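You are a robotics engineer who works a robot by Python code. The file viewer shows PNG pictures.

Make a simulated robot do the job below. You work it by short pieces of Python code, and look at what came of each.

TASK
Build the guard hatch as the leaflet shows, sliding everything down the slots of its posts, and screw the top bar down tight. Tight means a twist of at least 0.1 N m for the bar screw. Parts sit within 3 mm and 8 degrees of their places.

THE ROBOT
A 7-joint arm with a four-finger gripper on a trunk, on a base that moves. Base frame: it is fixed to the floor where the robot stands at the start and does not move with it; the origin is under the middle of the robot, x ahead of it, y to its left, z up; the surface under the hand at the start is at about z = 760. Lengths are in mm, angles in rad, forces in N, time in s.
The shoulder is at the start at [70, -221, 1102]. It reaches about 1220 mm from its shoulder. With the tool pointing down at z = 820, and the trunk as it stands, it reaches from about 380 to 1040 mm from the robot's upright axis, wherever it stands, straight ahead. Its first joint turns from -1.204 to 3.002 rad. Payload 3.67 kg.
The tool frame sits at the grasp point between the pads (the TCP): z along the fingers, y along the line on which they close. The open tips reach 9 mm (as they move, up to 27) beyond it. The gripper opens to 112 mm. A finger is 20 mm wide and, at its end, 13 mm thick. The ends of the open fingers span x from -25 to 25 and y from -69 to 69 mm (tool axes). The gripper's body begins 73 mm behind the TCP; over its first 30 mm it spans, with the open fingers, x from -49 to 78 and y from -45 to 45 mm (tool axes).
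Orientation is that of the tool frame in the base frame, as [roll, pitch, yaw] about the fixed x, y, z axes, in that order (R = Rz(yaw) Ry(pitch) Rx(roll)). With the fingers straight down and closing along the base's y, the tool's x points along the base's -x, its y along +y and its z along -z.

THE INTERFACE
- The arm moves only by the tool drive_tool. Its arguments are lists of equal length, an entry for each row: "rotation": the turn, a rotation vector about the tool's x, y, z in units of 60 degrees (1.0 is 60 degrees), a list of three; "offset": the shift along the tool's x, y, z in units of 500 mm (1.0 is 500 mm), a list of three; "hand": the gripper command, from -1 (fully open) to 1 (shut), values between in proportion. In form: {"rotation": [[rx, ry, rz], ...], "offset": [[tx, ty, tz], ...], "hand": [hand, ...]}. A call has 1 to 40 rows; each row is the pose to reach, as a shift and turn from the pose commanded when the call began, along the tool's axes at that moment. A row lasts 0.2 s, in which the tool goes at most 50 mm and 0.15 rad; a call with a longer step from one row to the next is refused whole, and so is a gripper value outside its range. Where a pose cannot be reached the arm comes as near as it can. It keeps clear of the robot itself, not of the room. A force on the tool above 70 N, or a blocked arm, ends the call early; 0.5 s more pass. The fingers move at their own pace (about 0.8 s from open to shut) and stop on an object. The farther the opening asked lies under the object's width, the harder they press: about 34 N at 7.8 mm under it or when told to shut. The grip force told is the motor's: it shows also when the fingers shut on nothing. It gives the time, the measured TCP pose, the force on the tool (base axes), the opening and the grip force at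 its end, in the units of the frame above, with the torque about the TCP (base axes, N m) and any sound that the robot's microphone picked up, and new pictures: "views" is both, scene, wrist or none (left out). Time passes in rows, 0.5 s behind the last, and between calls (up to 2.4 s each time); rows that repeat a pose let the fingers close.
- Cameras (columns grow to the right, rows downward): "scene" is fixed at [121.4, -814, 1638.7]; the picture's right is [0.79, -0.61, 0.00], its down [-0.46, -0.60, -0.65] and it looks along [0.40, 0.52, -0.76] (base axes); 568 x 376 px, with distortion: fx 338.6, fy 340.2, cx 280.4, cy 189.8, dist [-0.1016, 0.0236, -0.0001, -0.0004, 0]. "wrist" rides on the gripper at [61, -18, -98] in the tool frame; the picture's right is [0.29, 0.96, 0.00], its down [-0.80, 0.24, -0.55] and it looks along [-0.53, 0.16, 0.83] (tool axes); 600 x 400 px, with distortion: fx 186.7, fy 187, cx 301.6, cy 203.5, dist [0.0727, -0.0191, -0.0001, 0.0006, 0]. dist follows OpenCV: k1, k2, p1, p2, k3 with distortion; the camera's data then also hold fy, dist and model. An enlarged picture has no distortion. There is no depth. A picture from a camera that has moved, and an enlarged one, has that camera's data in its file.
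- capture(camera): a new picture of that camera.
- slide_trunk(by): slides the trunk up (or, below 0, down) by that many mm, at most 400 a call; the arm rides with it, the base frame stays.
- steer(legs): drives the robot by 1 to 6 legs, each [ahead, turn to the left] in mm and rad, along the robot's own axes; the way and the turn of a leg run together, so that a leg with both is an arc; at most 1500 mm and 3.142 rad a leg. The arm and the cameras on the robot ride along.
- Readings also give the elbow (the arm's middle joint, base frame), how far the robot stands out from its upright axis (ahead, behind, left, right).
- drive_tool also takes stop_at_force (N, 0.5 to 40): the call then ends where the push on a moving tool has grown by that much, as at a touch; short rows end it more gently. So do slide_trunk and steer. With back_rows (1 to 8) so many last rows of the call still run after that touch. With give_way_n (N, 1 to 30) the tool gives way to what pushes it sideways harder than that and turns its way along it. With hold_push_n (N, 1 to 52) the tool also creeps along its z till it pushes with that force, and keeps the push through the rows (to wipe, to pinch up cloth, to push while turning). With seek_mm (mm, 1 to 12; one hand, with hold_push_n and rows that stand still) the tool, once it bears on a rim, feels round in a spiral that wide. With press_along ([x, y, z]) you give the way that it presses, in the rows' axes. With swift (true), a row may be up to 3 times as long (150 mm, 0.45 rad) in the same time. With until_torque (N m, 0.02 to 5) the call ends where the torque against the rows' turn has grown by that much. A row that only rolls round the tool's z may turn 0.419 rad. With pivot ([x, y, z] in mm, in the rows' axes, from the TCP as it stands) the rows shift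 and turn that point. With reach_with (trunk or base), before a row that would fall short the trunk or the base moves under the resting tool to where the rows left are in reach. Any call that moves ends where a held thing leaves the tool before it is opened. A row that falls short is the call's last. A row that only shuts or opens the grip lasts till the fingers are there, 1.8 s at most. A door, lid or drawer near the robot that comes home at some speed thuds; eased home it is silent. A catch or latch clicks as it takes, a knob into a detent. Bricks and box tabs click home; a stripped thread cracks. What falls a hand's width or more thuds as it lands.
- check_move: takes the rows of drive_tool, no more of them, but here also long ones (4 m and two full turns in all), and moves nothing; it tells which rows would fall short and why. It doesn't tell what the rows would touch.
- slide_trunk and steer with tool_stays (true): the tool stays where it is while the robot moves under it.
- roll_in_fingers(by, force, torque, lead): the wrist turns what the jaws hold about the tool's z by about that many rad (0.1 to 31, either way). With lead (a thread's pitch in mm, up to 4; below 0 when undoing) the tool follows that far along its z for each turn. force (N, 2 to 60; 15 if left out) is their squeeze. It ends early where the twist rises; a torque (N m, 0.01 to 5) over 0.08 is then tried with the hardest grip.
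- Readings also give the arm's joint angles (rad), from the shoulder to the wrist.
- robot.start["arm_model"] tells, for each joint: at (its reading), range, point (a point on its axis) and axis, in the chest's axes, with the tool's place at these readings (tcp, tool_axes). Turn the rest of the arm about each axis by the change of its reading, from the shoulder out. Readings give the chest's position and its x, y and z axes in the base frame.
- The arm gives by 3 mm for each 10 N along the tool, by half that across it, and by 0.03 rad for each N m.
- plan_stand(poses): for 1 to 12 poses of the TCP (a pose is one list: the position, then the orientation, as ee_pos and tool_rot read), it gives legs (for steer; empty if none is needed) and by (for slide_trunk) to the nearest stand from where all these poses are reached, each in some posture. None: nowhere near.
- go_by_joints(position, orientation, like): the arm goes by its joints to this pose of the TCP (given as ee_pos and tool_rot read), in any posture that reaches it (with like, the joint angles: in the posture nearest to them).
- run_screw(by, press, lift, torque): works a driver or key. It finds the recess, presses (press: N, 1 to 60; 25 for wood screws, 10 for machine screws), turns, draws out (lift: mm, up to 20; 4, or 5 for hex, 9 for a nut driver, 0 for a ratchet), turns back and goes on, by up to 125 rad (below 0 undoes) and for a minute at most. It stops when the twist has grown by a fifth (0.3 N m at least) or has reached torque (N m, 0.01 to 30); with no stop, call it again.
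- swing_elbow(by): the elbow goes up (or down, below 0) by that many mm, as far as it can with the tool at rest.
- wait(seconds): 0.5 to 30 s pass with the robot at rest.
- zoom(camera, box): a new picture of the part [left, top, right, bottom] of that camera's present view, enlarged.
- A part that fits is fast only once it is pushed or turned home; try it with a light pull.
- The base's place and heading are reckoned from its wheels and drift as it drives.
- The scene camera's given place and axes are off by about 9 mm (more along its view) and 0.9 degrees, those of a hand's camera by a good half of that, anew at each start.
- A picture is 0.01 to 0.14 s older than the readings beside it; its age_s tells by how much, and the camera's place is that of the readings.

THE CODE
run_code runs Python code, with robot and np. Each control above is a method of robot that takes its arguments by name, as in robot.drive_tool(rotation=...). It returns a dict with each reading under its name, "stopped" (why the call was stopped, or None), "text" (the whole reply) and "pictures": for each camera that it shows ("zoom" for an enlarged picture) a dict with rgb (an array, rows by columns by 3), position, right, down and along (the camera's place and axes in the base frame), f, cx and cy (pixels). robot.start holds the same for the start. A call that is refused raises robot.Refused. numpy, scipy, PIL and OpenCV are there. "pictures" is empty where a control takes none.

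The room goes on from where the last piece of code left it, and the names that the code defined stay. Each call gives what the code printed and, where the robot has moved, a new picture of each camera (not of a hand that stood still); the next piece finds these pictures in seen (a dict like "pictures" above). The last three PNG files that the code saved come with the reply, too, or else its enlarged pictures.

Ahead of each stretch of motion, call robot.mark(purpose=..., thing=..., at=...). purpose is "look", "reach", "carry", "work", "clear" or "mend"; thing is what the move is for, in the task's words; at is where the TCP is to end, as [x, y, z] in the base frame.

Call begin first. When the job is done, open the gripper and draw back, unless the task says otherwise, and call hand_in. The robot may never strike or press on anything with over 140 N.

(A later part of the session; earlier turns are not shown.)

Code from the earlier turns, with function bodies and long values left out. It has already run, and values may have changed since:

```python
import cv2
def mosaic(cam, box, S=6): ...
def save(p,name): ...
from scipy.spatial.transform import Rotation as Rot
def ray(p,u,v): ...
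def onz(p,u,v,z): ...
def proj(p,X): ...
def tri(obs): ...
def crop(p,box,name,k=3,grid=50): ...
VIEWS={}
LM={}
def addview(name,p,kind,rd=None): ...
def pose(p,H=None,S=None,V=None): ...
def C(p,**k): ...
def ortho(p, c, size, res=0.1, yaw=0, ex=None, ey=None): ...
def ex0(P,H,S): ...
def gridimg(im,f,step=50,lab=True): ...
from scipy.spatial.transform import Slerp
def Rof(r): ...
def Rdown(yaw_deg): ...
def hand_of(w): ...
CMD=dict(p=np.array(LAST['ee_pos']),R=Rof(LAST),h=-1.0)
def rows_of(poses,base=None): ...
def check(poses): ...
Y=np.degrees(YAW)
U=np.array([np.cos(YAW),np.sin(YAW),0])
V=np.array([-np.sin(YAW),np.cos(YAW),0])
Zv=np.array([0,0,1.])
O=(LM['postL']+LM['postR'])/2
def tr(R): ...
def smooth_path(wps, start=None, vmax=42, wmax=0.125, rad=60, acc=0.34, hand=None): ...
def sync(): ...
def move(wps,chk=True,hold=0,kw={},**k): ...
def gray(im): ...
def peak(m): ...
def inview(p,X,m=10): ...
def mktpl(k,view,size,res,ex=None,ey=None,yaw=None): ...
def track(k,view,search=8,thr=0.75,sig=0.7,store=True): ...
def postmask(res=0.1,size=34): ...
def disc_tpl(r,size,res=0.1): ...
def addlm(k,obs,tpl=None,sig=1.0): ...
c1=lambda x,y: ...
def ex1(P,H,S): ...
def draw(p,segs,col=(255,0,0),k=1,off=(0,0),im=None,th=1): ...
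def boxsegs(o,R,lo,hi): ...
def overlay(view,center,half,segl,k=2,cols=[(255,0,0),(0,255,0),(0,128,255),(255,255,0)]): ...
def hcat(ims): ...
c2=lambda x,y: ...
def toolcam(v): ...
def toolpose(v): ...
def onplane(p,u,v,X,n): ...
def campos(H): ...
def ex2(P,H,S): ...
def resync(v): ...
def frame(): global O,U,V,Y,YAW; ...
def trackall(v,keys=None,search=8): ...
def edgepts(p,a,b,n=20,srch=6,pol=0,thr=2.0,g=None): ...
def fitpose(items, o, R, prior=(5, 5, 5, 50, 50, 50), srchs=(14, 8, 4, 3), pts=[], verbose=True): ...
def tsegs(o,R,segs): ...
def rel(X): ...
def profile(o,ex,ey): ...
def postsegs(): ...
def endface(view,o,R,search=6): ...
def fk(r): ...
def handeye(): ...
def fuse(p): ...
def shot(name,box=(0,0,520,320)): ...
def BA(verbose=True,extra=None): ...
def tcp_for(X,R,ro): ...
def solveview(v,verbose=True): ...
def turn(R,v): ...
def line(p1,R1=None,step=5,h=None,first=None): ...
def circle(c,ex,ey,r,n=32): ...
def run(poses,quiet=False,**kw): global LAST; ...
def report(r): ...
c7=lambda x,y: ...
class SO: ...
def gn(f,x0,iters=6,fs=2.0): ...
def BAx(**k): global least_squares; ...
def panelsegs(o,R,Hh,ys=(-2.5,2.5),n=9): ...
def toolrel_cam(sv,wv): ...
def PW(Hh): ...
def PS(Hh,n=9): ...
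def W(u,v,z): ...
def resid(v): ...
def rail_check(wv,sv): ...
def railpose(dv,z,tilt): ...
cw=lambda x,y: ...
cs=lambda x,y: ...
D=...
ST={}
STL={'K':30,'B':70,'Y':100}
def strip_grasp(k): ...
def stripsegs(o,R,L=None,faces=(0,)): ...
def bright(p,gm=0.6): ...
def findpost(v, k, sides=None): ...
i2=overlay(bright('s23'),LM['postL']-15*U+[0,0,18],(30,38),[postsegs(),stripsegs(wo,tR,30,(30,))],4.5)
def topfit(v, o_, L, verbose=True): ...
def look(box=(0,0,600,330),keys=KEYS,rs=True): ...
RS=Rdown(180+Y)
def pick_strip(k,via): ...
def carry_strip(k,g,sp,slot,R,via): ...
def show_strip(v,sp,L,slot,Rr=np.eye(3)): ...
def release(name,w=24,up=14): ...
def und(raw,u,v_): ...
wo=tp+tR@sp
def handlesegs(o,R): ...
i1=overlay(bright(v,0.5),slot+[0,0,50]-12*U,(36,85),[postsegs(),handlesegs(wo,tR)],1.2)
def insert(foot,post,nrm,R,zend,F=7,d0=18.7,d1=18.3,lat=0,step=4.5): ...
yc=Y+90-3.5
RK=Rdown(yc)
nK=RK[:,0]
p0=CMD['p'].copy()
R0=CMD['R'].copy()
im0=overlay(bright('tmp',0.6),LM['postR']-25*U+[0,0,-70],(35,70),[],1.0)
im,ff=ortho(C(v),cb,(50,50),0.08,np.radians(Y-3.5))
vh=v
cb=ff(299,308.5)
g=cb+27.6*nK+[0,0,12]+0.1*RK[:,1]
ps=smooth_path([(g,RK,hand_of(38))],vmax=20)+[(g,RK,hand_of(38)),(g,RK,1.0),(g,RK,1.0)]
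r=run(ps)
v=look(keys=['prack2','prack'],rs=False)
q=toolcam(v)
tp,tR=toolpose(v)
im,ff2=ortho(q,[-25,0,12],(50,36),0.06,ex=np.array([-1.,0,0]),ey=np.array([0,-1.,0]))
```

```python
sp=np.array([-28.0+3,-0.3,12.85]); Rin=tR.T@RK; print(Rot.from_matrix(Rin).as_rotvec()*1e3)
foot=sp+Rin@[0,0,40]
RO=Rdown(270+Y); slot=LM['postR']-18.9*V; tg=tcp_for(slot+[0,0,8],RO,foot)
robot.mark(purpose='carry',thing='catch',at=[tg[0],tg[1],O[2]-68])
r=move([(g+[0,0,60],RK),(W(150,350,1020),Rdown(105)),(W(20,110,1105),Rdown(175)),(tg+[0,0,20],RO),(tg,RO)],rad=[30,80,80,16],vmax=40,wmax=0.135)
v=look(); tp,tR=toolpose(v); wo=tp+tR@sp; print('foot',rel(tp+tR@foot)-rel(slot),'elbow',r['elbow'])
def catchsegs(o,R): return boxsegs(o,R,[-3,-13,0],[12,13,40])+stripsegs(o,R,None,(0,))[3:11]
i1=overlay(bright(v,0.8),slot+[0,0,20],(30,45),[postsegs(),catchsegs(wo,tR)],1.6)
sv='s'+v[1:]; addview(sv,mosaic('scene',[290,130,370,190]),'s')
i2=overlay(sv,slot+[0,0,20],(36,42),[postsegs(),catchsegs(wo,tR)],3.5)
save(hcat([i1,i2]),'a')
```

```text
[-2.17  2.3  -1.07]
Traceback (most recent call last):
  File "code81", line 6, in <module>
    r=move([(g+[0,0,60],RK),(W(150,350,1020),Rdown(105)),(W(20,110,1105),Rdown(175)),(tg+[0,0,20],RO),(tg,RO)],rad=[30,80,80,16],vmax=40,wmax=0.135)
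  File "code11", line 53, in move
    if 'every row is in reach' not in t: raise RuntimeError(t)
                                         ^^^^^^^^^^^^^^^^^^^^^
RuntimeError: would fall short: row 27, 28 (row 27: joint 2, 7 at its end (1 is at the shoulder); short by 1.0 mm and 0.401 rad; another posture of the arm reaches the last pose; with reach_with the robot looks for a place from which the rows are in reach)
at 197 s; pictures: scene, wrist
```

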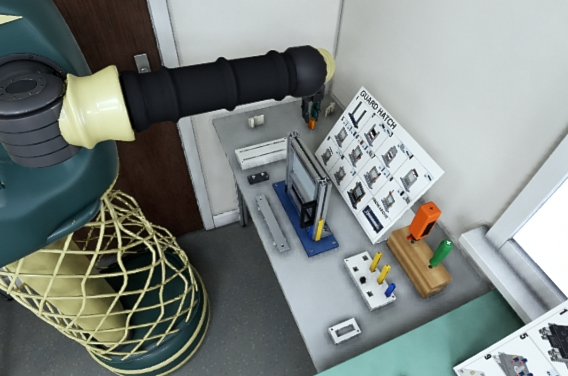

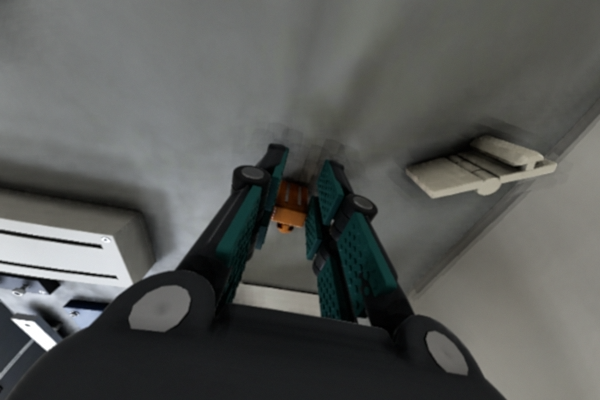

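```python
def rows_of(poses,base=None):
    p0,R0=(CMD['p'],CMD['R']) if base is None else base
    rv=[]; prev=np.zeros(3)
    for p,R,h in poses:
        w_=Rot.from_matrix(R0.T@R).as_rotvec(); n=np.linalg.norm(w_)
        if n>1:
            alt=w_*(n-2*np.pi)/n
            if np.linalg.norm(alt-prev)<np.linalg.norm(w_-prev): w_=alt
        rv.append((w_/(np.pi/3)).tolist()); prev=w_
    return dict(rotation=rv,offset=[(R0.T@(p-p0)/500).tolist() for p,R,h in poses],hand=[float(h) for p,R,h in poses])
r=move([(g+[0,0,60],RK),(W(150,350,1020),Rdown(105)),(W(20,110,1105),Rdown(175)),(tg+[0,0,20],RO),(tg,RO)],rad=[30,80,80,16],vmax=40,wmax=0.135)
v=look(); tp,tR=toolpose(v); wo=tp+tR@sp; print('foot',rel(tp+tR@foot)-rel(slot),'elbow',r['elbow'])
def catchsegs(o,R): return boxsegs(o,R,[-3,-13,0],[12,13,40])+stripsegs(o,R,None,(0,))[3:11]
i1=overlay(bright(v,0.8),slot+[0,0,20],(30,45),[postsegs(),catchsegs(wo,tR)],1.6)
sv='s'+v[1:]; addview(sv,mosaic('scene',[290,130,370,190]),'s')
i2=overlay(sv,slot+[0,0,20],(36,42),[postsegs(),catchsegs(wo,tR)],3.5)
save(hcat([i1,i2]),'a')
```

```text
t 204.2 pos [ 548.5 -485.3 1080. ] rel [   1.09 -138.78   62.26] err [ 1.24 -0.4   1.42] aerr [-2.73  1.37 -0.62] F [-0.1, -0.4, -0.2] M [0.0, 0.02, -0.02] w 26.1 gf 33.9 | stopped: None
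w38 leaf 46 ['holeR', 'sbB', 'bFR', 'bBR', 'prack', 'rackscr']
w38 V [-0.61  0.66 -0.15  0.39  1.18  0.37] rms 0.46566730094180186
resync dp [0.97 0.94 0.98] da [-1.29  2.75 -0.  ]
foot [0.56 1.06 8.93] elbow [141.1, -737.7, 1309.1]
at 204 s; pictures: scene, wrist, a.png
```

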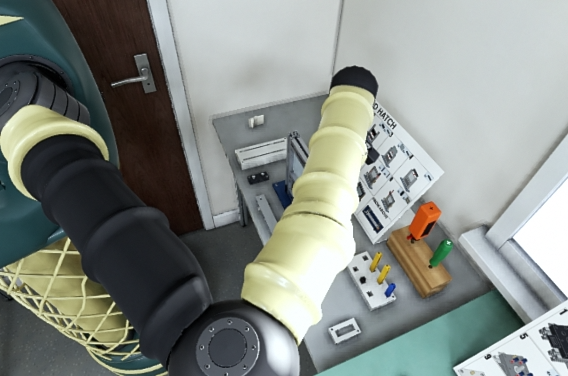

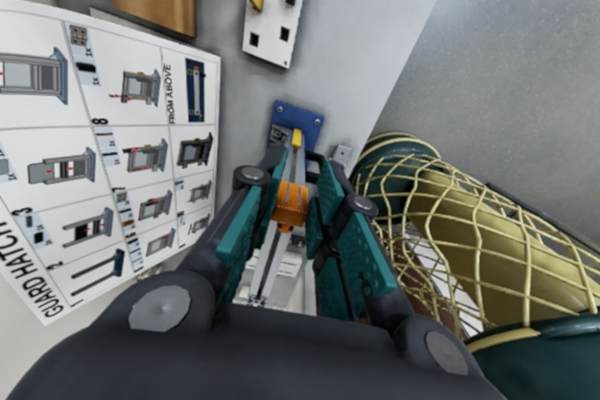

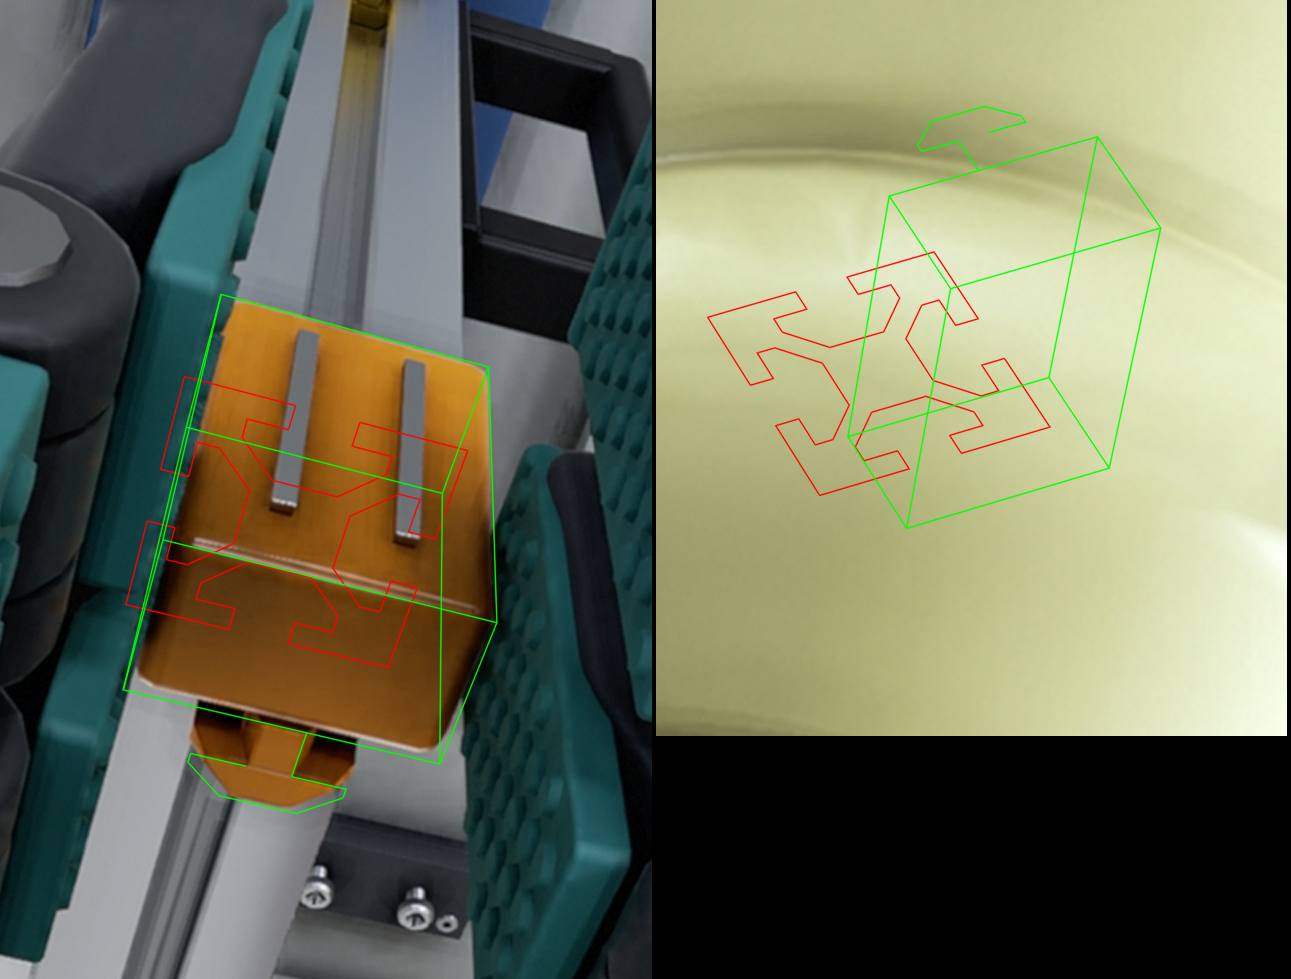

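```python
def insert(foot,post,nrm,R,zend,F=7,d0=19.0,d1=18.5,lat=0,step=4.5):
    side=np.cross(Zv,nrm)
    def P(d,z): return tcp_for(post+d*nrm+lat*side+[0,0,z],R,foot)
    p1=P(d0,2.5); p2=P(d0,-3.5); p3=P(d1,-7); p4=P(d1,zend)
    Rm=Slerp([0,1],Rot.from_matrix([CMD['R'],R]))(0.5).as_matrix()
    ps=[((CMD['p']+p1)/2,Rm,1.0),(p1,R,1.0)]+line(p2,R,2,first=p1)+line(p3,R,2,first=p2)+line(p4,R,step,first=p3)+[(p4,R,1.0)]
    r=run(ps,stop_at_force=F)
    print('foot',rel(np.array(r['ee_pos'])+R@foot)-rel(post)); return r
r=insert(foot,LM['postR'],-V,RO@Rin.T,-68-52.85,F=8,step=5)
# hinge 1 and 2 from the views so far
ims=[]
for vv in('w2','w3','w15'):
    im,ff=ortho(C(vv),LM['pin1'],(76,34),0.09,np.radians(Y+90)); ims.append(gridimg(im,0))
print(im.shape,rel(LM['pin1']),LM['pin1'])
save(np.vstack(ims),'a')
```

```text
t 210.6 pos [ 547.  -484.2  949.2] rel [  -0.65 -138.12  -68.54] err [-0.2   0.4  -0.48] aerr [2.64 3.17 2.46] F [-0.5, -2.5, -0.5] M [-0.1, 0.04, 0.05] w 26.1 gf 33.9 | stopped: None
foot [  -0.29  -18.17 -121.33]
(377, 845, 3) [  11.07  485.23 -217.13] [724.31 113.51 800.61]
at 211 s; pictures: scene, wrist, a.png
```

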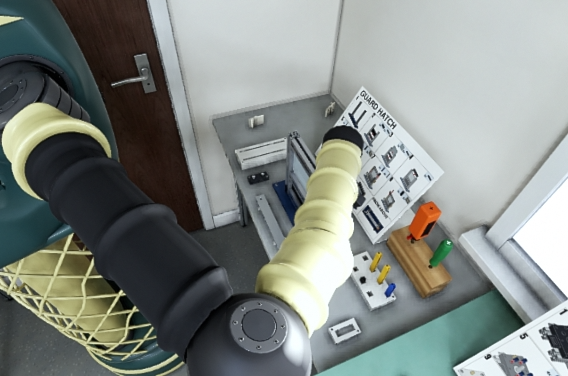

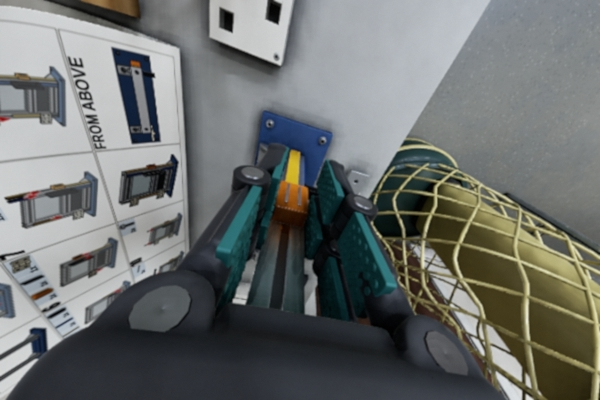

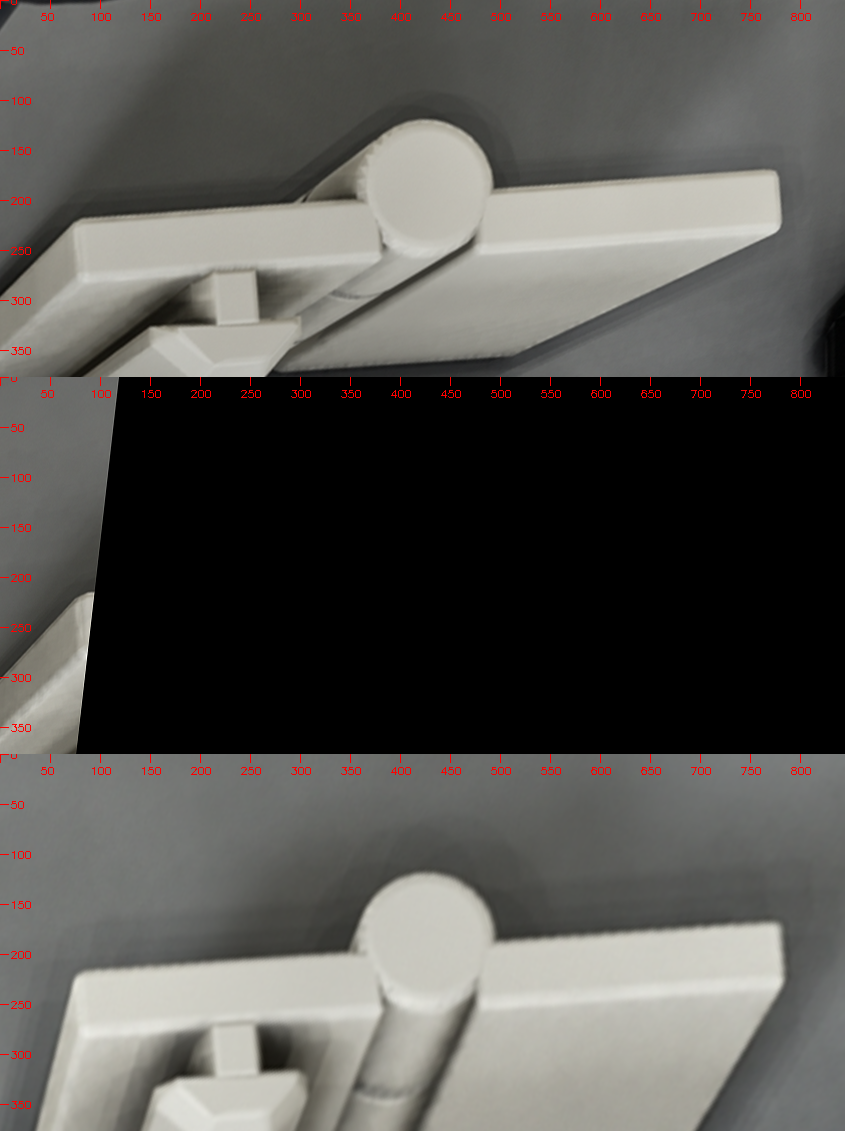

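```python
AL=np.radians(28); RLEAN=Rot.from_rotvec([0,AL,0]).as_matrix()   # tool axes in hinge axes
print(RLEAN[:,2],RLEAN[:,0])
XG=np.array([-60,2.5,1.0])
im,ff=ortho(C('w15'),LM['pin1'],(76,34),0.09,np.radians(Y+90))
RH1=Rdown(Y+180+3.84); pin=ff(427,186); H1=pin-RH1@[-17.4,5.8,0]; print(rel(H1),rel(ff(236,271)))
def hinge_tool(Ho,HR): return Ho+HR@XG,HR@RLEAN
g,RG=hinge_tool(H1,RH1)
HD=LM['postL']-15.4*U; RHD=Rdown(270+Y)
t1,RT=hinge_tool(HD+[0,0,48],RHD); t2,_=hinge_tool(HD+[0,0,-171],RHD)
p0=CMD['p']
def interpR(R0,R1,t): return Slerp([0,1],Rot.from_matrix([R0,R1]))(t).as_matrix()
check([(p0+[0,0,120],CMD['R']),(W(10,150,1085),interpR(CMD['R'],RG,0.5)),(g+[0,0,150],RG),(g,RG),(g+[0,0,100],RG),(t1+[0,0,30]+80*V,interpR(RG,RT,0.8)),(t1,RT),(t2,RT)])
def hingesegs(o,R):
    return boxsegs(o,R,[-49,0,0],[14,5,40])+stripsegs(o+R@[0,3,0],R@Rot.from_rotvec([0,0,np.pi/2]).as_matrix(),None,(0,))[3:11]+circle(o+R@[-17.4,5.8,0],R[:,0],R[:,1],6,16)
save(hcat([overlay(vv,LM['pin1']+[0,0,-10],(42,36),[hingesegs(H1,RH1)],k_) for vv,k_ in(('w15',2),('w2',1))]),'a')
```

```text
[0.47 0.   0.88] [ 0.88  0.   -0.47]
[  -5.45  478.46 -217.13] [  -5.67  477.76 -217.13]
every row is in reach
at 211 s; pictures: scene, wrist, a.png
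```

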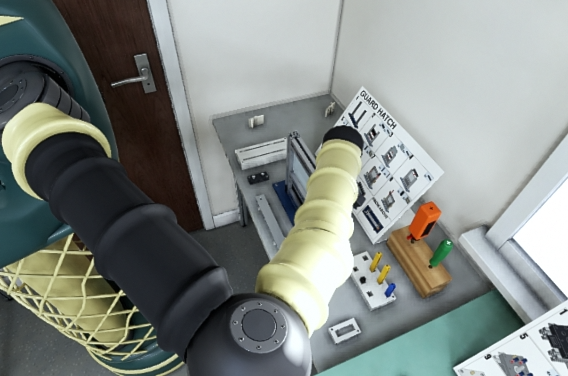

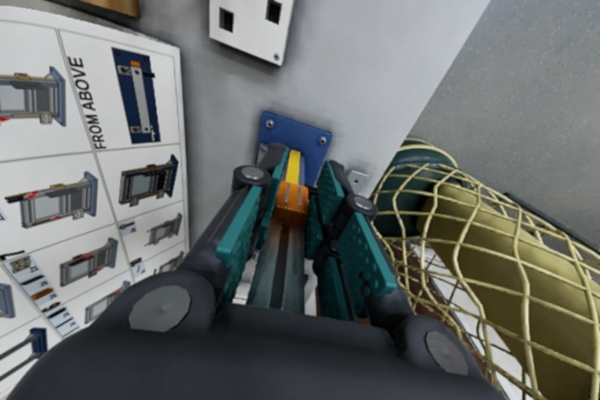

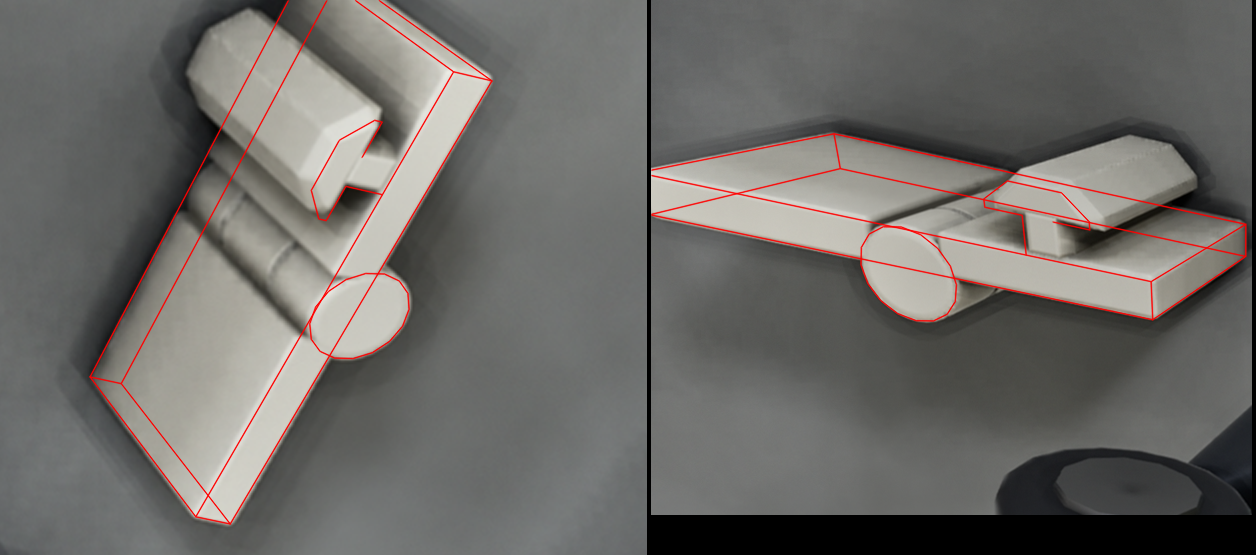

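```python
robot.mark(purpose='clear',thing='catch',at=(CMD['p']+[0,0,115]).tolist())
p0=CMD['p'].copy(); R0=CMD['R'].copy()
ps=[(p0,R0,hand_of(38))]*2+smooth_path([(p0+[0,0,118]-3*V,RO,hand_of(38))],start=(p0,R0,hand_of(38)),vmax=40)
r=run(ps)
chk=shot('tmp',(220,60,400,280)); im0=overlay(bright('tmp',0.8),LM['postR']-20*V+[0,0,-70],(35,70),[],0.9); VIEWS.pop('tmp')
robot.mark(purpose='reach',thing='lower hinge',at=g.tolist())
r=move([(W(10,140,1100),interpR(RO,RG,0.5),hand_of(28)),(g+[0,0,170]-25*V,interpR(RO,RG,0.95),hand_of(22)),(g+[0,0,50],RG,hand_of(22))],rad=70)
print(r['joint angles'],r['elbow'])
v=look(keys=['prack2','prack','sbA','sbB','bFL','bBL'])
save(hcat([im0,overlay(v,H1+RH1@[-17,0,12],(42,42),[hingesegs(H1,RH1)],1.0),cv2.resize(VIEWS[v]['rgb'],None,fx=0.22,fy=0.22,interpolation=cv2.INTER_AREA)]),'a')
```

```text
t 212.8 pos [ 548.5 -486.5 1067.9] rel [   1.41 -139.94   50.16] err [2.1  0.99 0.22] aerr [ 0.54 -1.8   1.38] F [-1.4, -0.1, -0.7] M [-0.02, 0.02, -0.01] w 37.9 gf 0.1 | stopped: None
t 217.9 pos [768.4 103.3 849.5] rel [  56.28  487.13 -168.24] err [ 2.54  1.54 -0.11] aerr [2.7  1.8  1.75] F [0.3, 0.7, 0.1] M [-0.01, 0.0, -0.03] w 22.6 gf 0.1 | stopped: None
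[1.496, 0.131, 1.136, 1.105, -0.977, -1.372, 1.016] [586.3, -256.4, 1241.7]
w39 leaf 0 ['prack2']
w39 V [-1.4  -0.34  0.34 -0.43  0.37 -0.9 ] rms 0.14676794719389538
resync dp [ 1.23 -0.12  0.18] da [ 0.59 -0.11  1.67]
at 218 s; pictures: scene, wrist, a.png
```

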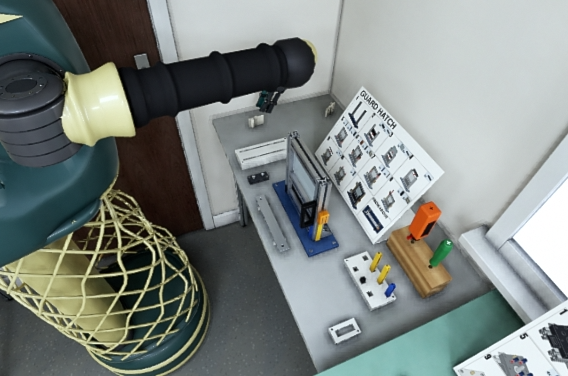

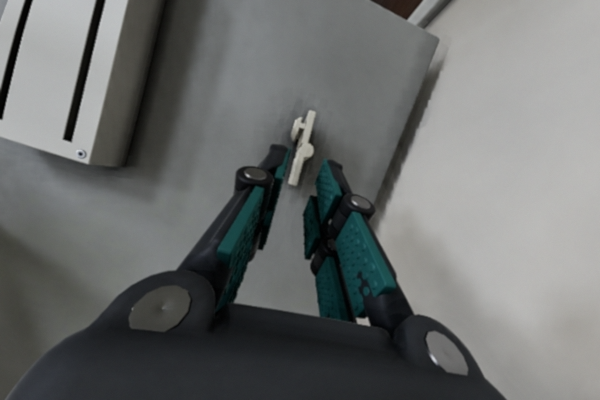

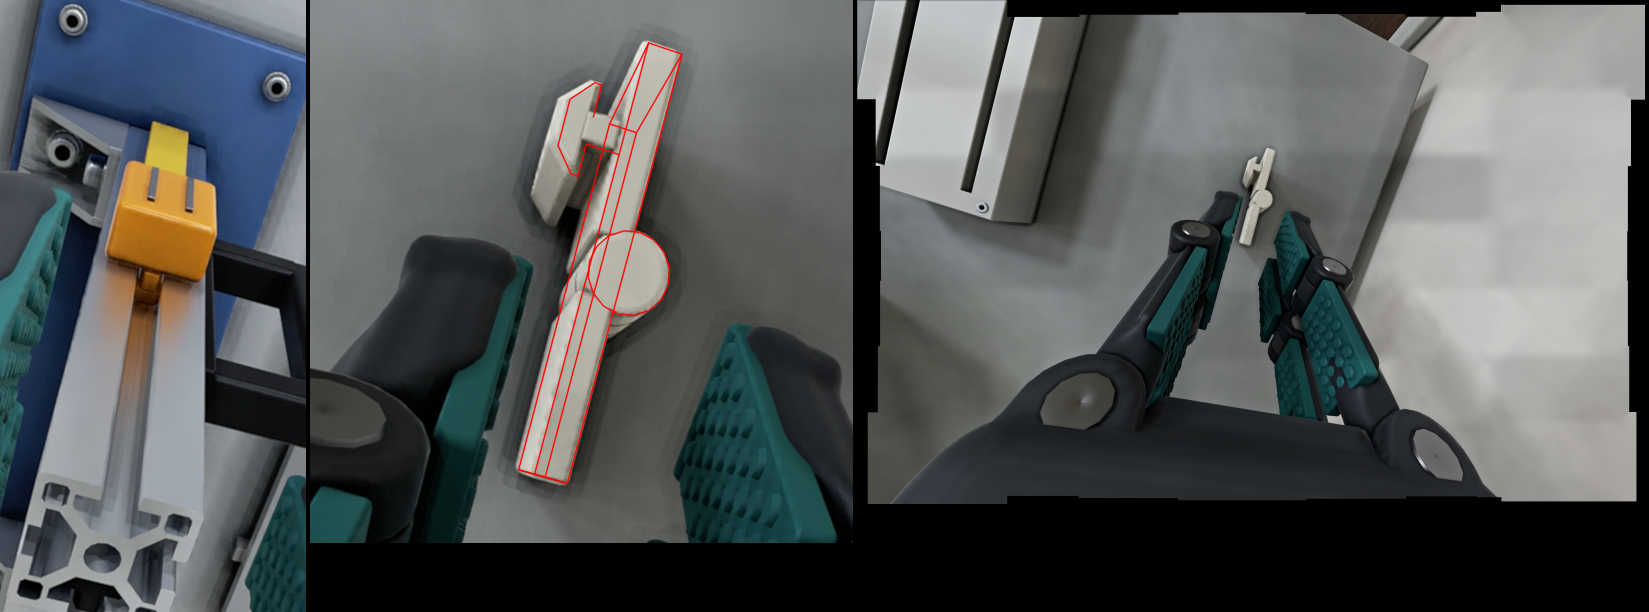

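```python
g=g-0.25*RH1[:,1]+[0,0,0.5]
ps=smooth_path([(g,RG,hand_of(19))],vmax=18)+[(g,RG,hand_of(19)),(g,RG,1.0),(g,RG,1.0)]
r=run(ps); assert 4<r['width']<7 and not r['stopped']
v=look((60,0,440,260),keys=['prack2'],rs=False); vg=v
def hinge_in_hand(v,o0,R0,sig=(3,3,1.0,15,15,20)):
    q=toolcam(v)
    a=np.linspace(0.15,np.pi-0.15,8)
    segs=[((-8,5.1,0.3),(12.5,5.1,0.3),10,0),((14,0.8,0.3),(14,4.4,0.3),4,0),((-46,5.1,0.3),(-30,5.1,0.3),8,0),((-49,0.8,0.3),(-49,4.4,0.3),3,0),((-2.5,-8.6,0),(2.5,-8.6,0),3,0)]
    return q,segs
tp,tR=toolpose(v); ho=tR.T@(H1-tp); hR=tR.T@RH1; print(ho,RLEAN.T@(-XG),Rot.from_matrix(hR@RLEAN).as_rotvec()*1e3)
q=toolcam(v)
im,ff=ortho(q,ho+hR@[-17,0,0],(76,34),0.06,ex=-hR[:,0],ey=-hR[:,1]); save(gridimg(im,0),'a'); print(im.shape)
```

```text
t 220.3 pos [765.4 101.1 799.3] rel [  53.98  484.21 -218.44] err [-0.41 -0.42 -0.81] aerr [2.7  1.8  1.75] F [0.2, -0.7, -0.3] M [-0.01, 0.02, 0.01] w 5.9 gf 33.1 | stopped: None
   mean force : [0.09, -0.03, 0.01]
w40 leaf 0 []
w40 V [0. 0. 0. 0. 0. 0.] rms None
[54.38 -1.4  26.91] [53.45 -2.5  27.29] [ 0.18 -0.68  3.06]
(567, 1267, 3)
at 220 s; pictures: scene, wrist, a.png
```

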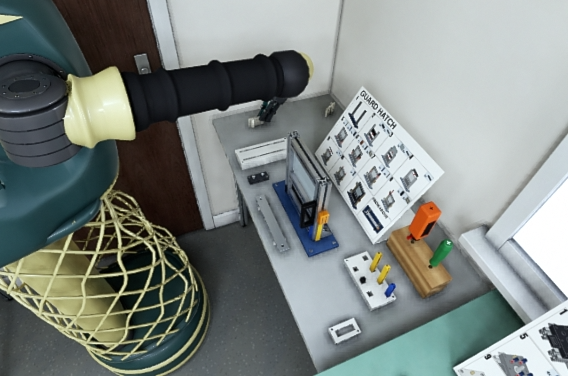

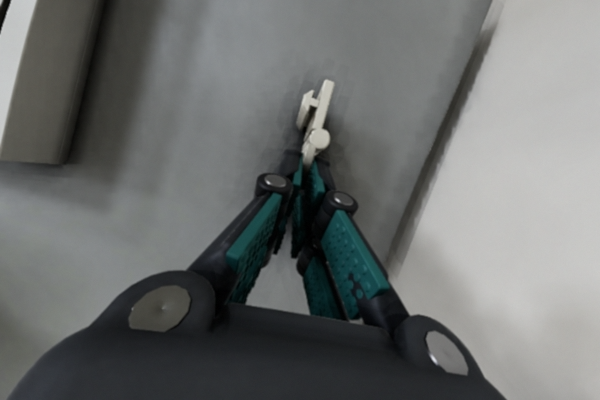

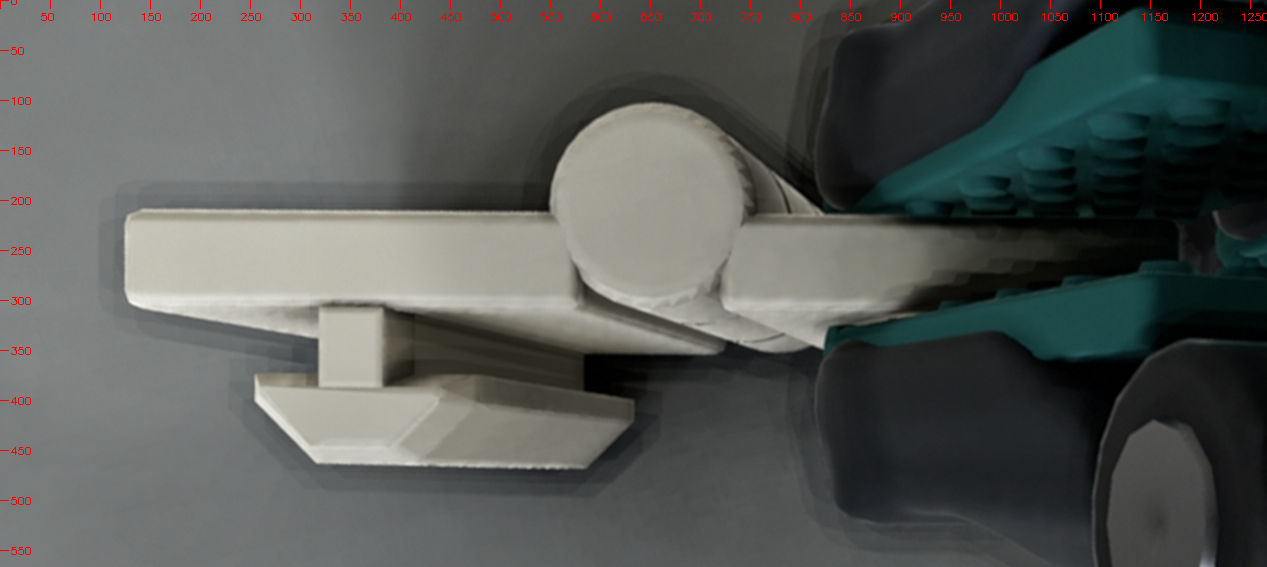

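```python
ho=ho+hR@[-0.1,-1.35,0]; hR=hR@Rot.from_rotvec([0,0,0.0058]).as_matrix()
foot=ho+hR@[0,3,40]; RT=Rdown(270+Y)@hR.T
slot=LM['postL']-19.0*U; tg=tcp_for(slot+[0,0,8],RT,foot)
robot.mark(purpose='carry',thing='lower hinge',at=(tg+[0,0,-220]).tolist())
r=move([(g+[0,0,90],RG),(tg+110*V+[0,0,15],interpR(RG,RT,0.85)),(tg+[0,0,16],RT),(tg,RT)],rad=[40,70,14],vmax=38)
v=look(); tp,tR=toolpose(v); print('foot',rel(tp+tR@foot)-rel(slot),'elbow',r['elbow'],r['joint angles'],findpost(v,'postL'))
def hingesegs(o,R):
    return boxsegs(o,R,[-49.2,0,0],[14,5.8,40])+stripsegs(o+R@[0,3,0],R@Rot.from_rotvec([0,0,np.pi/2]).as_matrix(),None,(0,40))
i1=overlay(v,slot+[0,0,20],(34,50),[postsegs(),hingesegs(tp+tR@ho,tR@hR)],1.5); save(i1,'a')
```

```text
t 225.1 pos [ 606.  -194.6 1063. ] rel [-20.91 156.74  45.26] err [-1.25  1.69 -0.94] aerr [-4.75 -3.66 -0.34] F [-1.3, 0.7, -0.2] M [-0.03, -0.02, -0.02] w 5.9 gf 33.0 | stopped: None
w41 leaf 24 ['holeR', 'bBL']
w41 V [ 0.21 -1.66  1.23 -0.27 -0.1  -0.35] rms 0.294495885685849
resync dp [-1.04  0.58 -0.31] da [-4.59 -2.99 -1.8 ]
foot [-1.11  0.14  7.91] elbow [476.5, -517.5, 1424.6] [1.92, 0.667, 1.079, 2.059, -1.452, -1.702, -0.005] (array([0.24, 0.12, 0.  ]), 0.6808232069015503)
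at 225 s; pictures: scene, wrist, a.png
```

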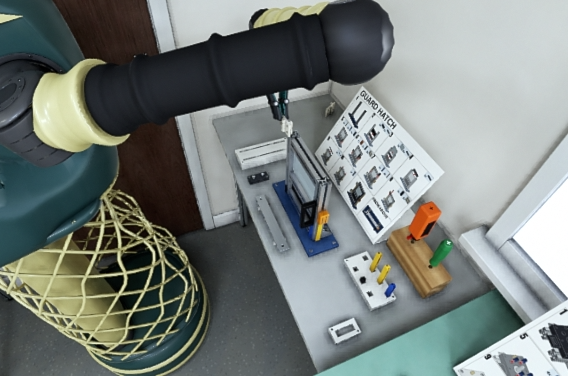

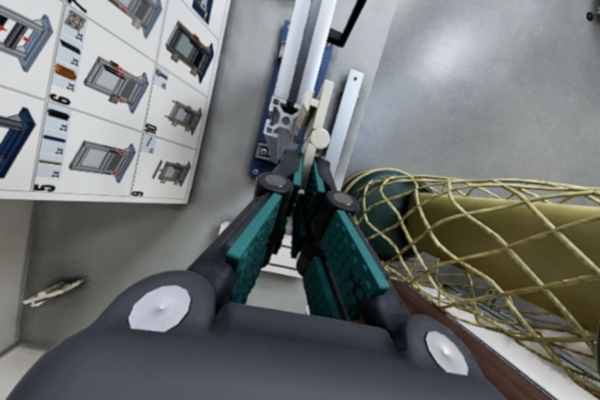

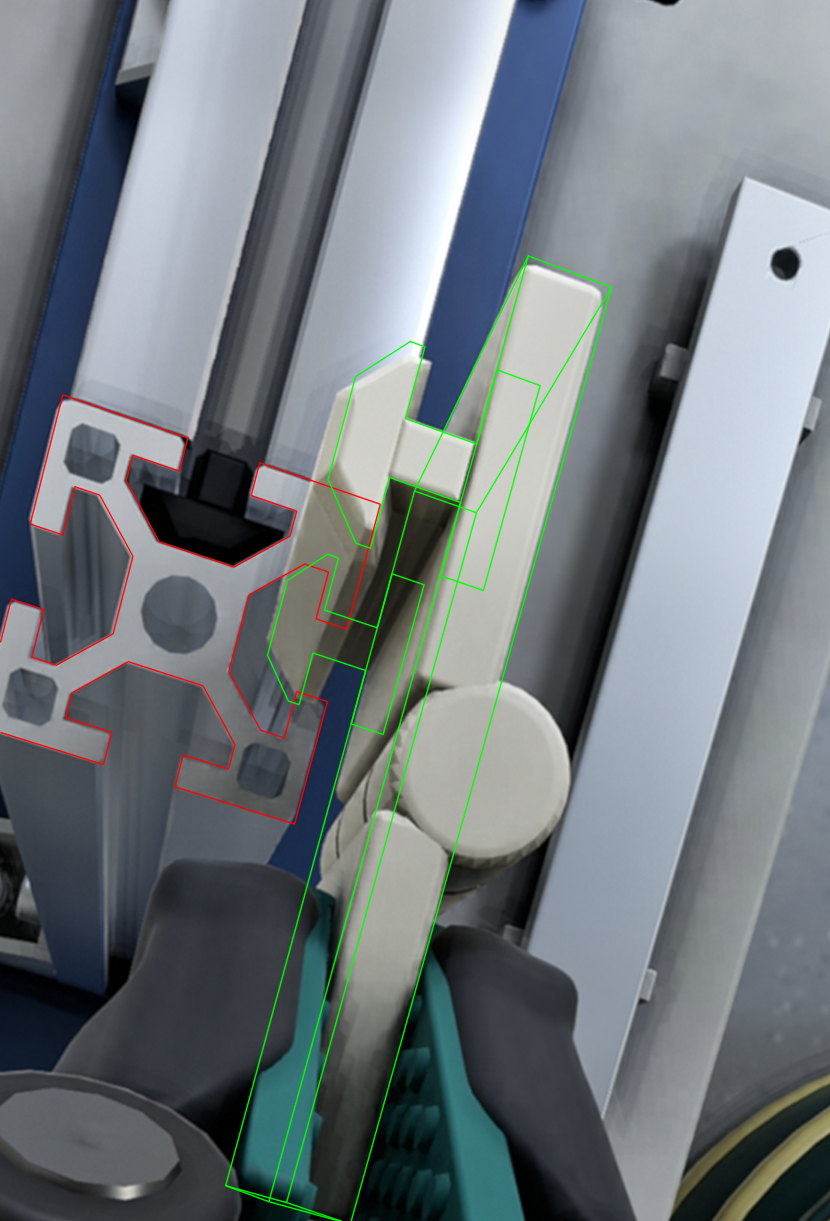

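```python
track('postL',v,4,0.6,0.8); so=BAx(verbose=[v]); resync(v); RT=Rdown(270+Y)@hR.T
p_end=tcp_for(LM['postL']-18.5*U+[0,0,-215],RT,foot); check([(tcp_for(LM['postL']-18.5*U,RT,foot),RT),(p_end,RT)])
r=insert(foot,LM['postL'],-U,RT,-215,F=8,d0=18.9,d1=18.45,step=7)
print(r['elbow'])
sv='stmp'; addview(sv,mosaic('scene',[255,125,335,215]),'s'); save(VIEWS[sv],'a')
```

```text
H [ 4.1  -3.07  1.92 -7.9  -8.98 -6.73] S [  5.02   5.07   2.31   1.04   7.89 -19.55] cam [ 65.36 -14.95 -93.83]
w41 [ 0.31 -0.56  0.93 -0.12 -0.75 -0.04] n 27 rms 0.21 {}
held []
dx 0.0 sdH [0.17 0.51 0.78 0.42 0.45 0.52]
frame [ 584.48 -351.23 1015.26] -15.454 189.91
resync dp [ 0.1  1.1 -0.3] da [ 0.15 -0.64  0.32]
every row is in reach
t 235.6 pos [ 606.5 -196.9  844. ] rel [ -19.9   154.62 -171.26] err [0. 0. 0.] aerr [-4.82  3.82 -1.06] F [-0.1, 0.2, 1.3] M [-0.04, -0.03, -0.01] w 5.9 gf 32.4 | stopped: stopped in row 38: the force on the tool changed by as much as was asked; the commanded pose now lies on the row's line, as far along as the tool got
foot [ -19.64   -0.86 -209.45]
[522.9, -479.9, 1306.9]
at 236 s; pictures: scene, wrist, a.png
```

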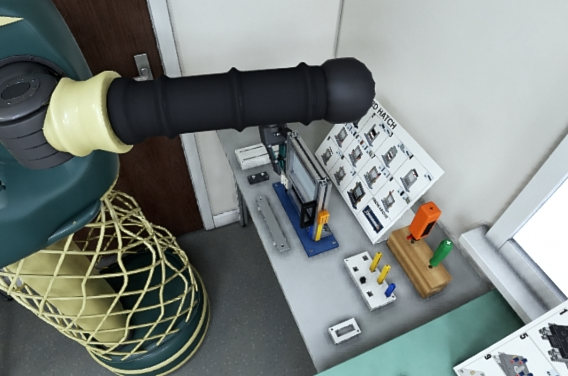

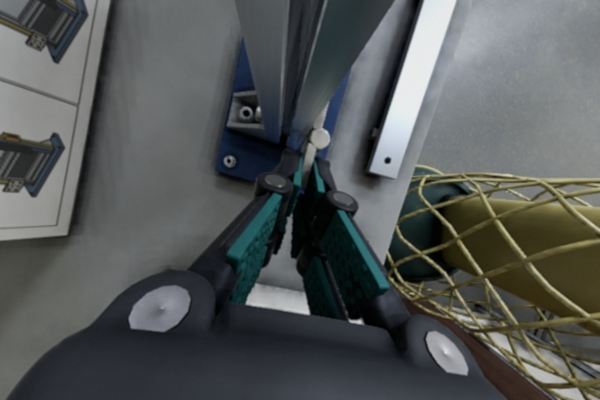

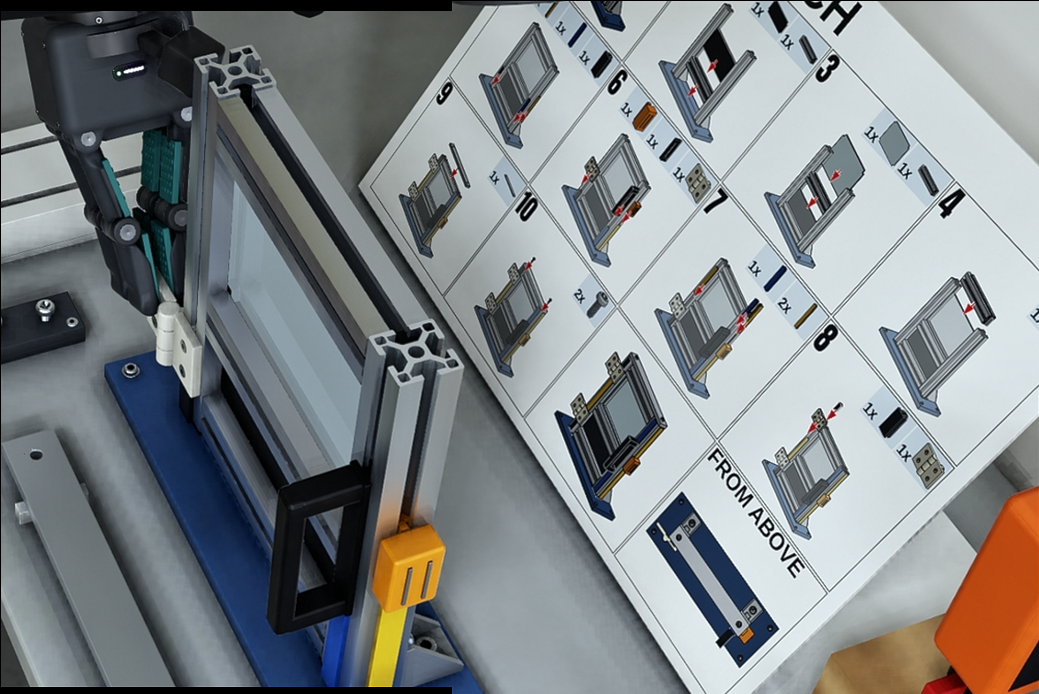

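```python
def cwf(x,y): return (C('w0'),400+(x+.5)/2.5-.5,80+(y+.5)/2.5-.5)
def csf(x,y): return (C('s0'),780+(x+.5)/2.2-.5,980+(y+.5)/2.2-.5)
for k,(a,b,c,d) in D.items():
    X=(tri([cwf(*a),csf(*c)])[0]+tri([cwf(*b),csf(*d)])[0])/2; q_=rel(X); print(k,q_,rel(ST[k])); 
    ST[k]=W(q_[0],q_[1]+0.2,O[2]-252.2+STL[k[0]])
RS=Rdown(180+Y); RO=Rdown(270+Y)
def strip_grasp(k):
    g=ST[k]+(5.0-15)*U; g[2]=807 if k[0]=='K' else ST[k][2]+7; return g
robot.mark(purpose='clear',thing='lower hinge',at=(CMD['p']+[0,0,200]).tolist())
p0=CMD['p'].copy(); R0=CMD['R'].copy()
ps=[(p0,R0,hand_of(19))]*2+smooth_path([(p0-50*R0[:,2],R0,hand_of(20)),(W(-25,190,1045),interpR(R0,RO,0.4),hand_of(22))],start=(p0,R0,hand_of(19)),vmax=40,rad=25)
r=run(ps)
g,sp,v0=pick_strip('Y2',[(W(-15,120,1105),interpR(RO,RS,0.15),hand_of(24)),(W(30,-190,1085),interpR(RO,RS,0.8),hand_of(24))])
slot=LM['postL']-18.9*U
v=carry_strip('Y2',g,sp,slot,RS,lambda tg:[(W(10,-190,tg[2]+18),RS)])
def show_strip(v,sp,L,slot,Rr=np.eye(3)):
    tp,tR=toolpose(v); wo=tp+tR@sp
    save(overlay(bright(v,0.75),slot+[0,0,L*0.45],(24,22+L*0.3),[postsegs(),stripsegs(wo,tR@Rr,L)],1.5),'a')
show_strip(v,sp,100,slot)
```

```text
Y1 [  96.05 -219.94 -152.18] [  96.06 -220.08 -149.66]
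Y2 [  96.32 -260.13 -152.27] [  96.35 -260.28 -149.66]
Y3 [  96.2  -299.98 -152.14] [  96.25 -300.14 -149.66]
B2 [  96.15 -339.82 -182.11] [  96.2  -340.   -179.66]
B1 [  52.25 -239.98 -181.76] [  52.25 -240.16 -179.66]
K1 [  52.42 -280.04 -222.85] [  52.41 -280.25 -219.66]
K2 [  52.48 -319.96 -222.12] [  52.49 -320.18 -219.66]
t 239.0 pos [ 613.  -159.8 1046.7] rel [-23.52 192.11  31.44] err [1.99 1.64 1.7 ] aerr [-3.93  6.11  1.73] F [1.0, 0.1, -0.8] M [0.01, 0.02, -0.01] w 22.0 gf 0.0 | stopped: None
t 243.3 pos [ 600.3 -624.5  908. ] rel [  88.06 -259.17 -107.26] err [1.85 0.17 1.94] aerr [-4.22  9.47  0.16] F [0.3, 0.2, -0.3] M [0.04, 0.0, -0.03] w 23.4 gf 0.1 | stopped: None
w42 leaf 22 ['bFR', 'bBR', 'rackscr']
w42 V [ 0.02  0.51  0.81 -0.06 -1.17 -0.43] rms 0.18856027038291634
resync dp [ 2.04 -0.71  3.08] da [-5.94  7.41 -1.15]
t 245.3 pos [ 598.7 -623.8  870.3] rel [  86.33 -258.93 -144.96] err [0.25 0.87 0.24] aerr [-0.2   5.24 -0.87] F [-1.0, 0.0, 1.0] M [-0.02, 0.03, 0.0] w 14.0 gf 33.8 | stopped: None
   mean force : [-0.18, -0.25, 0.15]
w43 leaf 15 ['bFR', 'bBR', 'rackscr']
w43 V [ 0.08  0.55 -0.59  0.11 -0.86 -0.19] rms 0.23848385195840915
in hand [-9.6  -0.89  6.81]
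t 249.8 pos [ 580.  -252.5 1131.8] rel [-30.63  93.97 116.54] err [-2.34 -0.48  1.73] aerr [ 3.73  0.   -1.87] F [-0.1, 0.3, 0.0] M [0.0, -0.01, -0.02] w 14.0 gf 33.6 | stopped: None
w44 leaf 23 ['holeL', 'holeR', 'sbA', 'sbB', 'bFL', 'bBL', 'prack']
w44 V [ 0.08  0.2  -0.77 -0.17 -0.09  1.34] rms 0.34171741031995573
resync dp [-1.38 -0.67  0.64] da [ 3.6  -1.48 -1.18]
foot [-1.1  -0.61  8.65] elbow [329.0, -661.6, 1399.6]
at 250 s; pictures: scene, wrist, a.png
```

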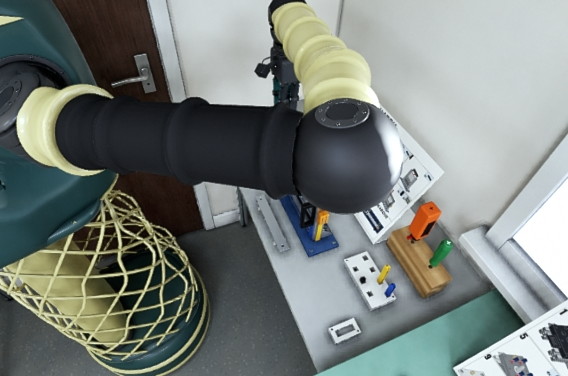

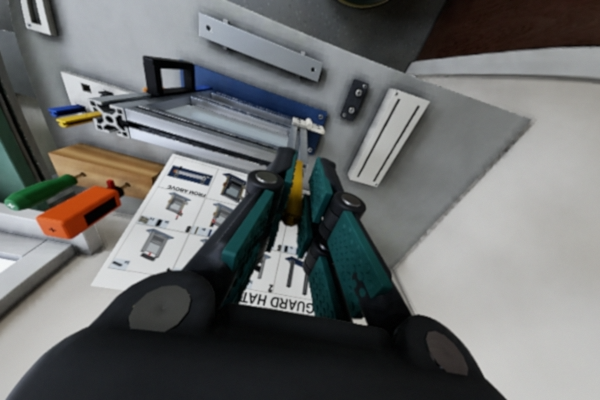

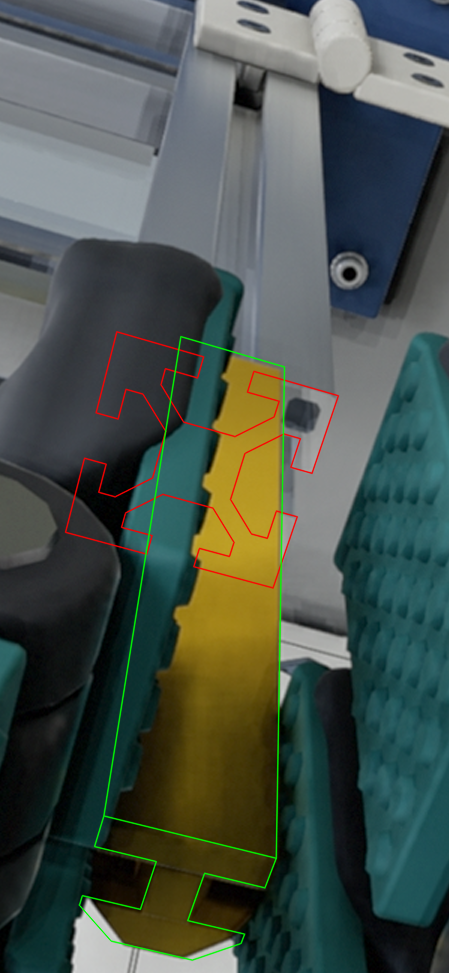

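```python
foot=sp+[-0.25,0.1,100]
r=insert(foot,LM['postL'],-U,RS,30-foot[2],F=7,d0=18.9,d1=18.45)
save(np.zeros((8,8,3),np.uint8),'a')
```

```text
t 254.9 pos [ 582.5 -251.8 1045.2] rel [-28.41  95.31  29.94] err [-0.01  0.37 -0.06] aerr [ 3.73  0.   -1.87] F [0.7, -0.5, 0.4] M [0.0, 0.0, 0.03] w 14.0 gf 34.0 | stopped: None
foot [-18.56   0.35 -76.87]
at 255 s; pictures: scene, wrist, a.png
```

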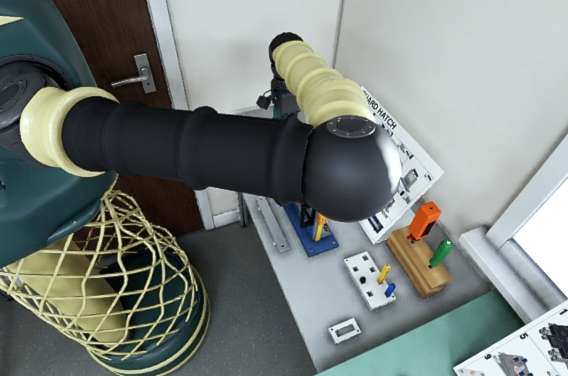

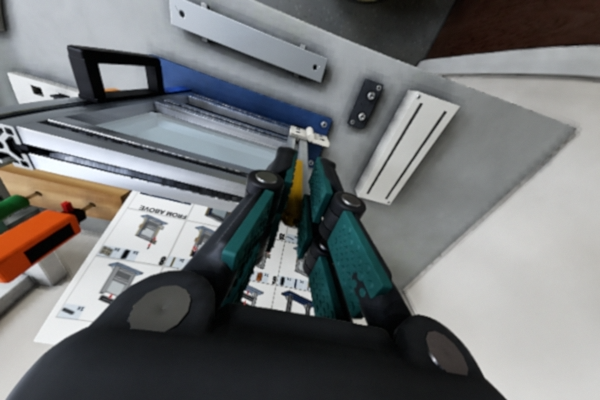

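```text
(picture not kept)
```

```python
r=release('yellow strip')
chk=shot('tmp',(220,80,420,240)); im0=overlay(bright('tmp',0.8),LM['postL']-15*U+[0,0,-50],(40,50),[],1.0); VIEWS.pop('tmp'); save(im0,'b')
g,sp,v0=pick_strip('Y3',[(W(-10,-170,1075),RS,hand_of(24))])
slot=LM['postR']-18.9*V
v=carry_strip('Y3',g,sp,slot,RO,lambda tg:[(tg-75*V+35*U+[0,0,10],Rdown(228))])
show_strip(v,sp,100,slot)
```

```text
t 257.2 pos [ 582.1 -250.2 1058.9] rel [-29.22  96.74  43.64] err [-0.41  1.97 -0.36] aerr [ 3.73  0.   -1.87] F [-0.4, 0.3, -0.1] M [0.0, 0.01, -0.02] w 24.4 gf 0.0 | stopped: None
t 261.4 pos [ 588.9 -659.7  907.5] rel [  86.45 -296.14 -107.76] err [1.19 3.35 1.44] aerr [-2.34 -2.46 -2.87] F [0.9, -0.6, 0.1] M [0.01, -0.02, -0.01] w 24.4 gf 0.0 | stopped: None
w45 leaf 23 ['bFR', 'bBR', 'rackscr']
w45 V [-0.15  0.64  0.35 -0.99 -0.11  0.59] rms 0.529283522478768
resync dp [2.06 2.8  1.6 ] da [-5.19 -4.18 -0.52]
t 263.9 pos [ 586.7 -663.4  869.8] rel [  85.32 -300.29 -145.46] err [-1.01 -0.35 -0.26] aerr [ 4.    0.97 -1.87] F [1.3, -0.7, -2.0] M [-0.06, -0.09, 0.0] w 13.9 gf 33.7 | stopped: None
   mean force : [0.0, 0.08, -0.06]
w46 leaf 15 ['bFR', 'bBR', 'rackscr']
w46 V [-0.37  0.35 -0.51 -1.19  2.76 -0.46] rms 0.2682006218063374
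in hand [-10.28   1.69   6.35]
t 268.5 pos [ 549.9 -473.8 1129.1] rel [  -0.67 -127.35  113.84] err [-1.41 -2.95 -0.52] aerr [ 3.15  3.89 -1.48] F [0.1, 0.1, 0.1] M [0.06, 0.02, 0.03] w 13.9 gf 33.5 | stopped: None
w47 leaf 51 ['holeR', 'bFR', 'bBR', 'rackscr']
w47 V [-0.26  0.11 -0.24 -0.45 -0.69  0.73] rms 0.20032027801246252
resync dp [-1.45 -2.64 -0.3 ] da [3.73 2.82 0.03]
foot [-1.09 -2.63  7.73] elbow [148.6, -736.1, 1321.6]
at 269 s; pictures: scene, wrist, b.png, a.png
```

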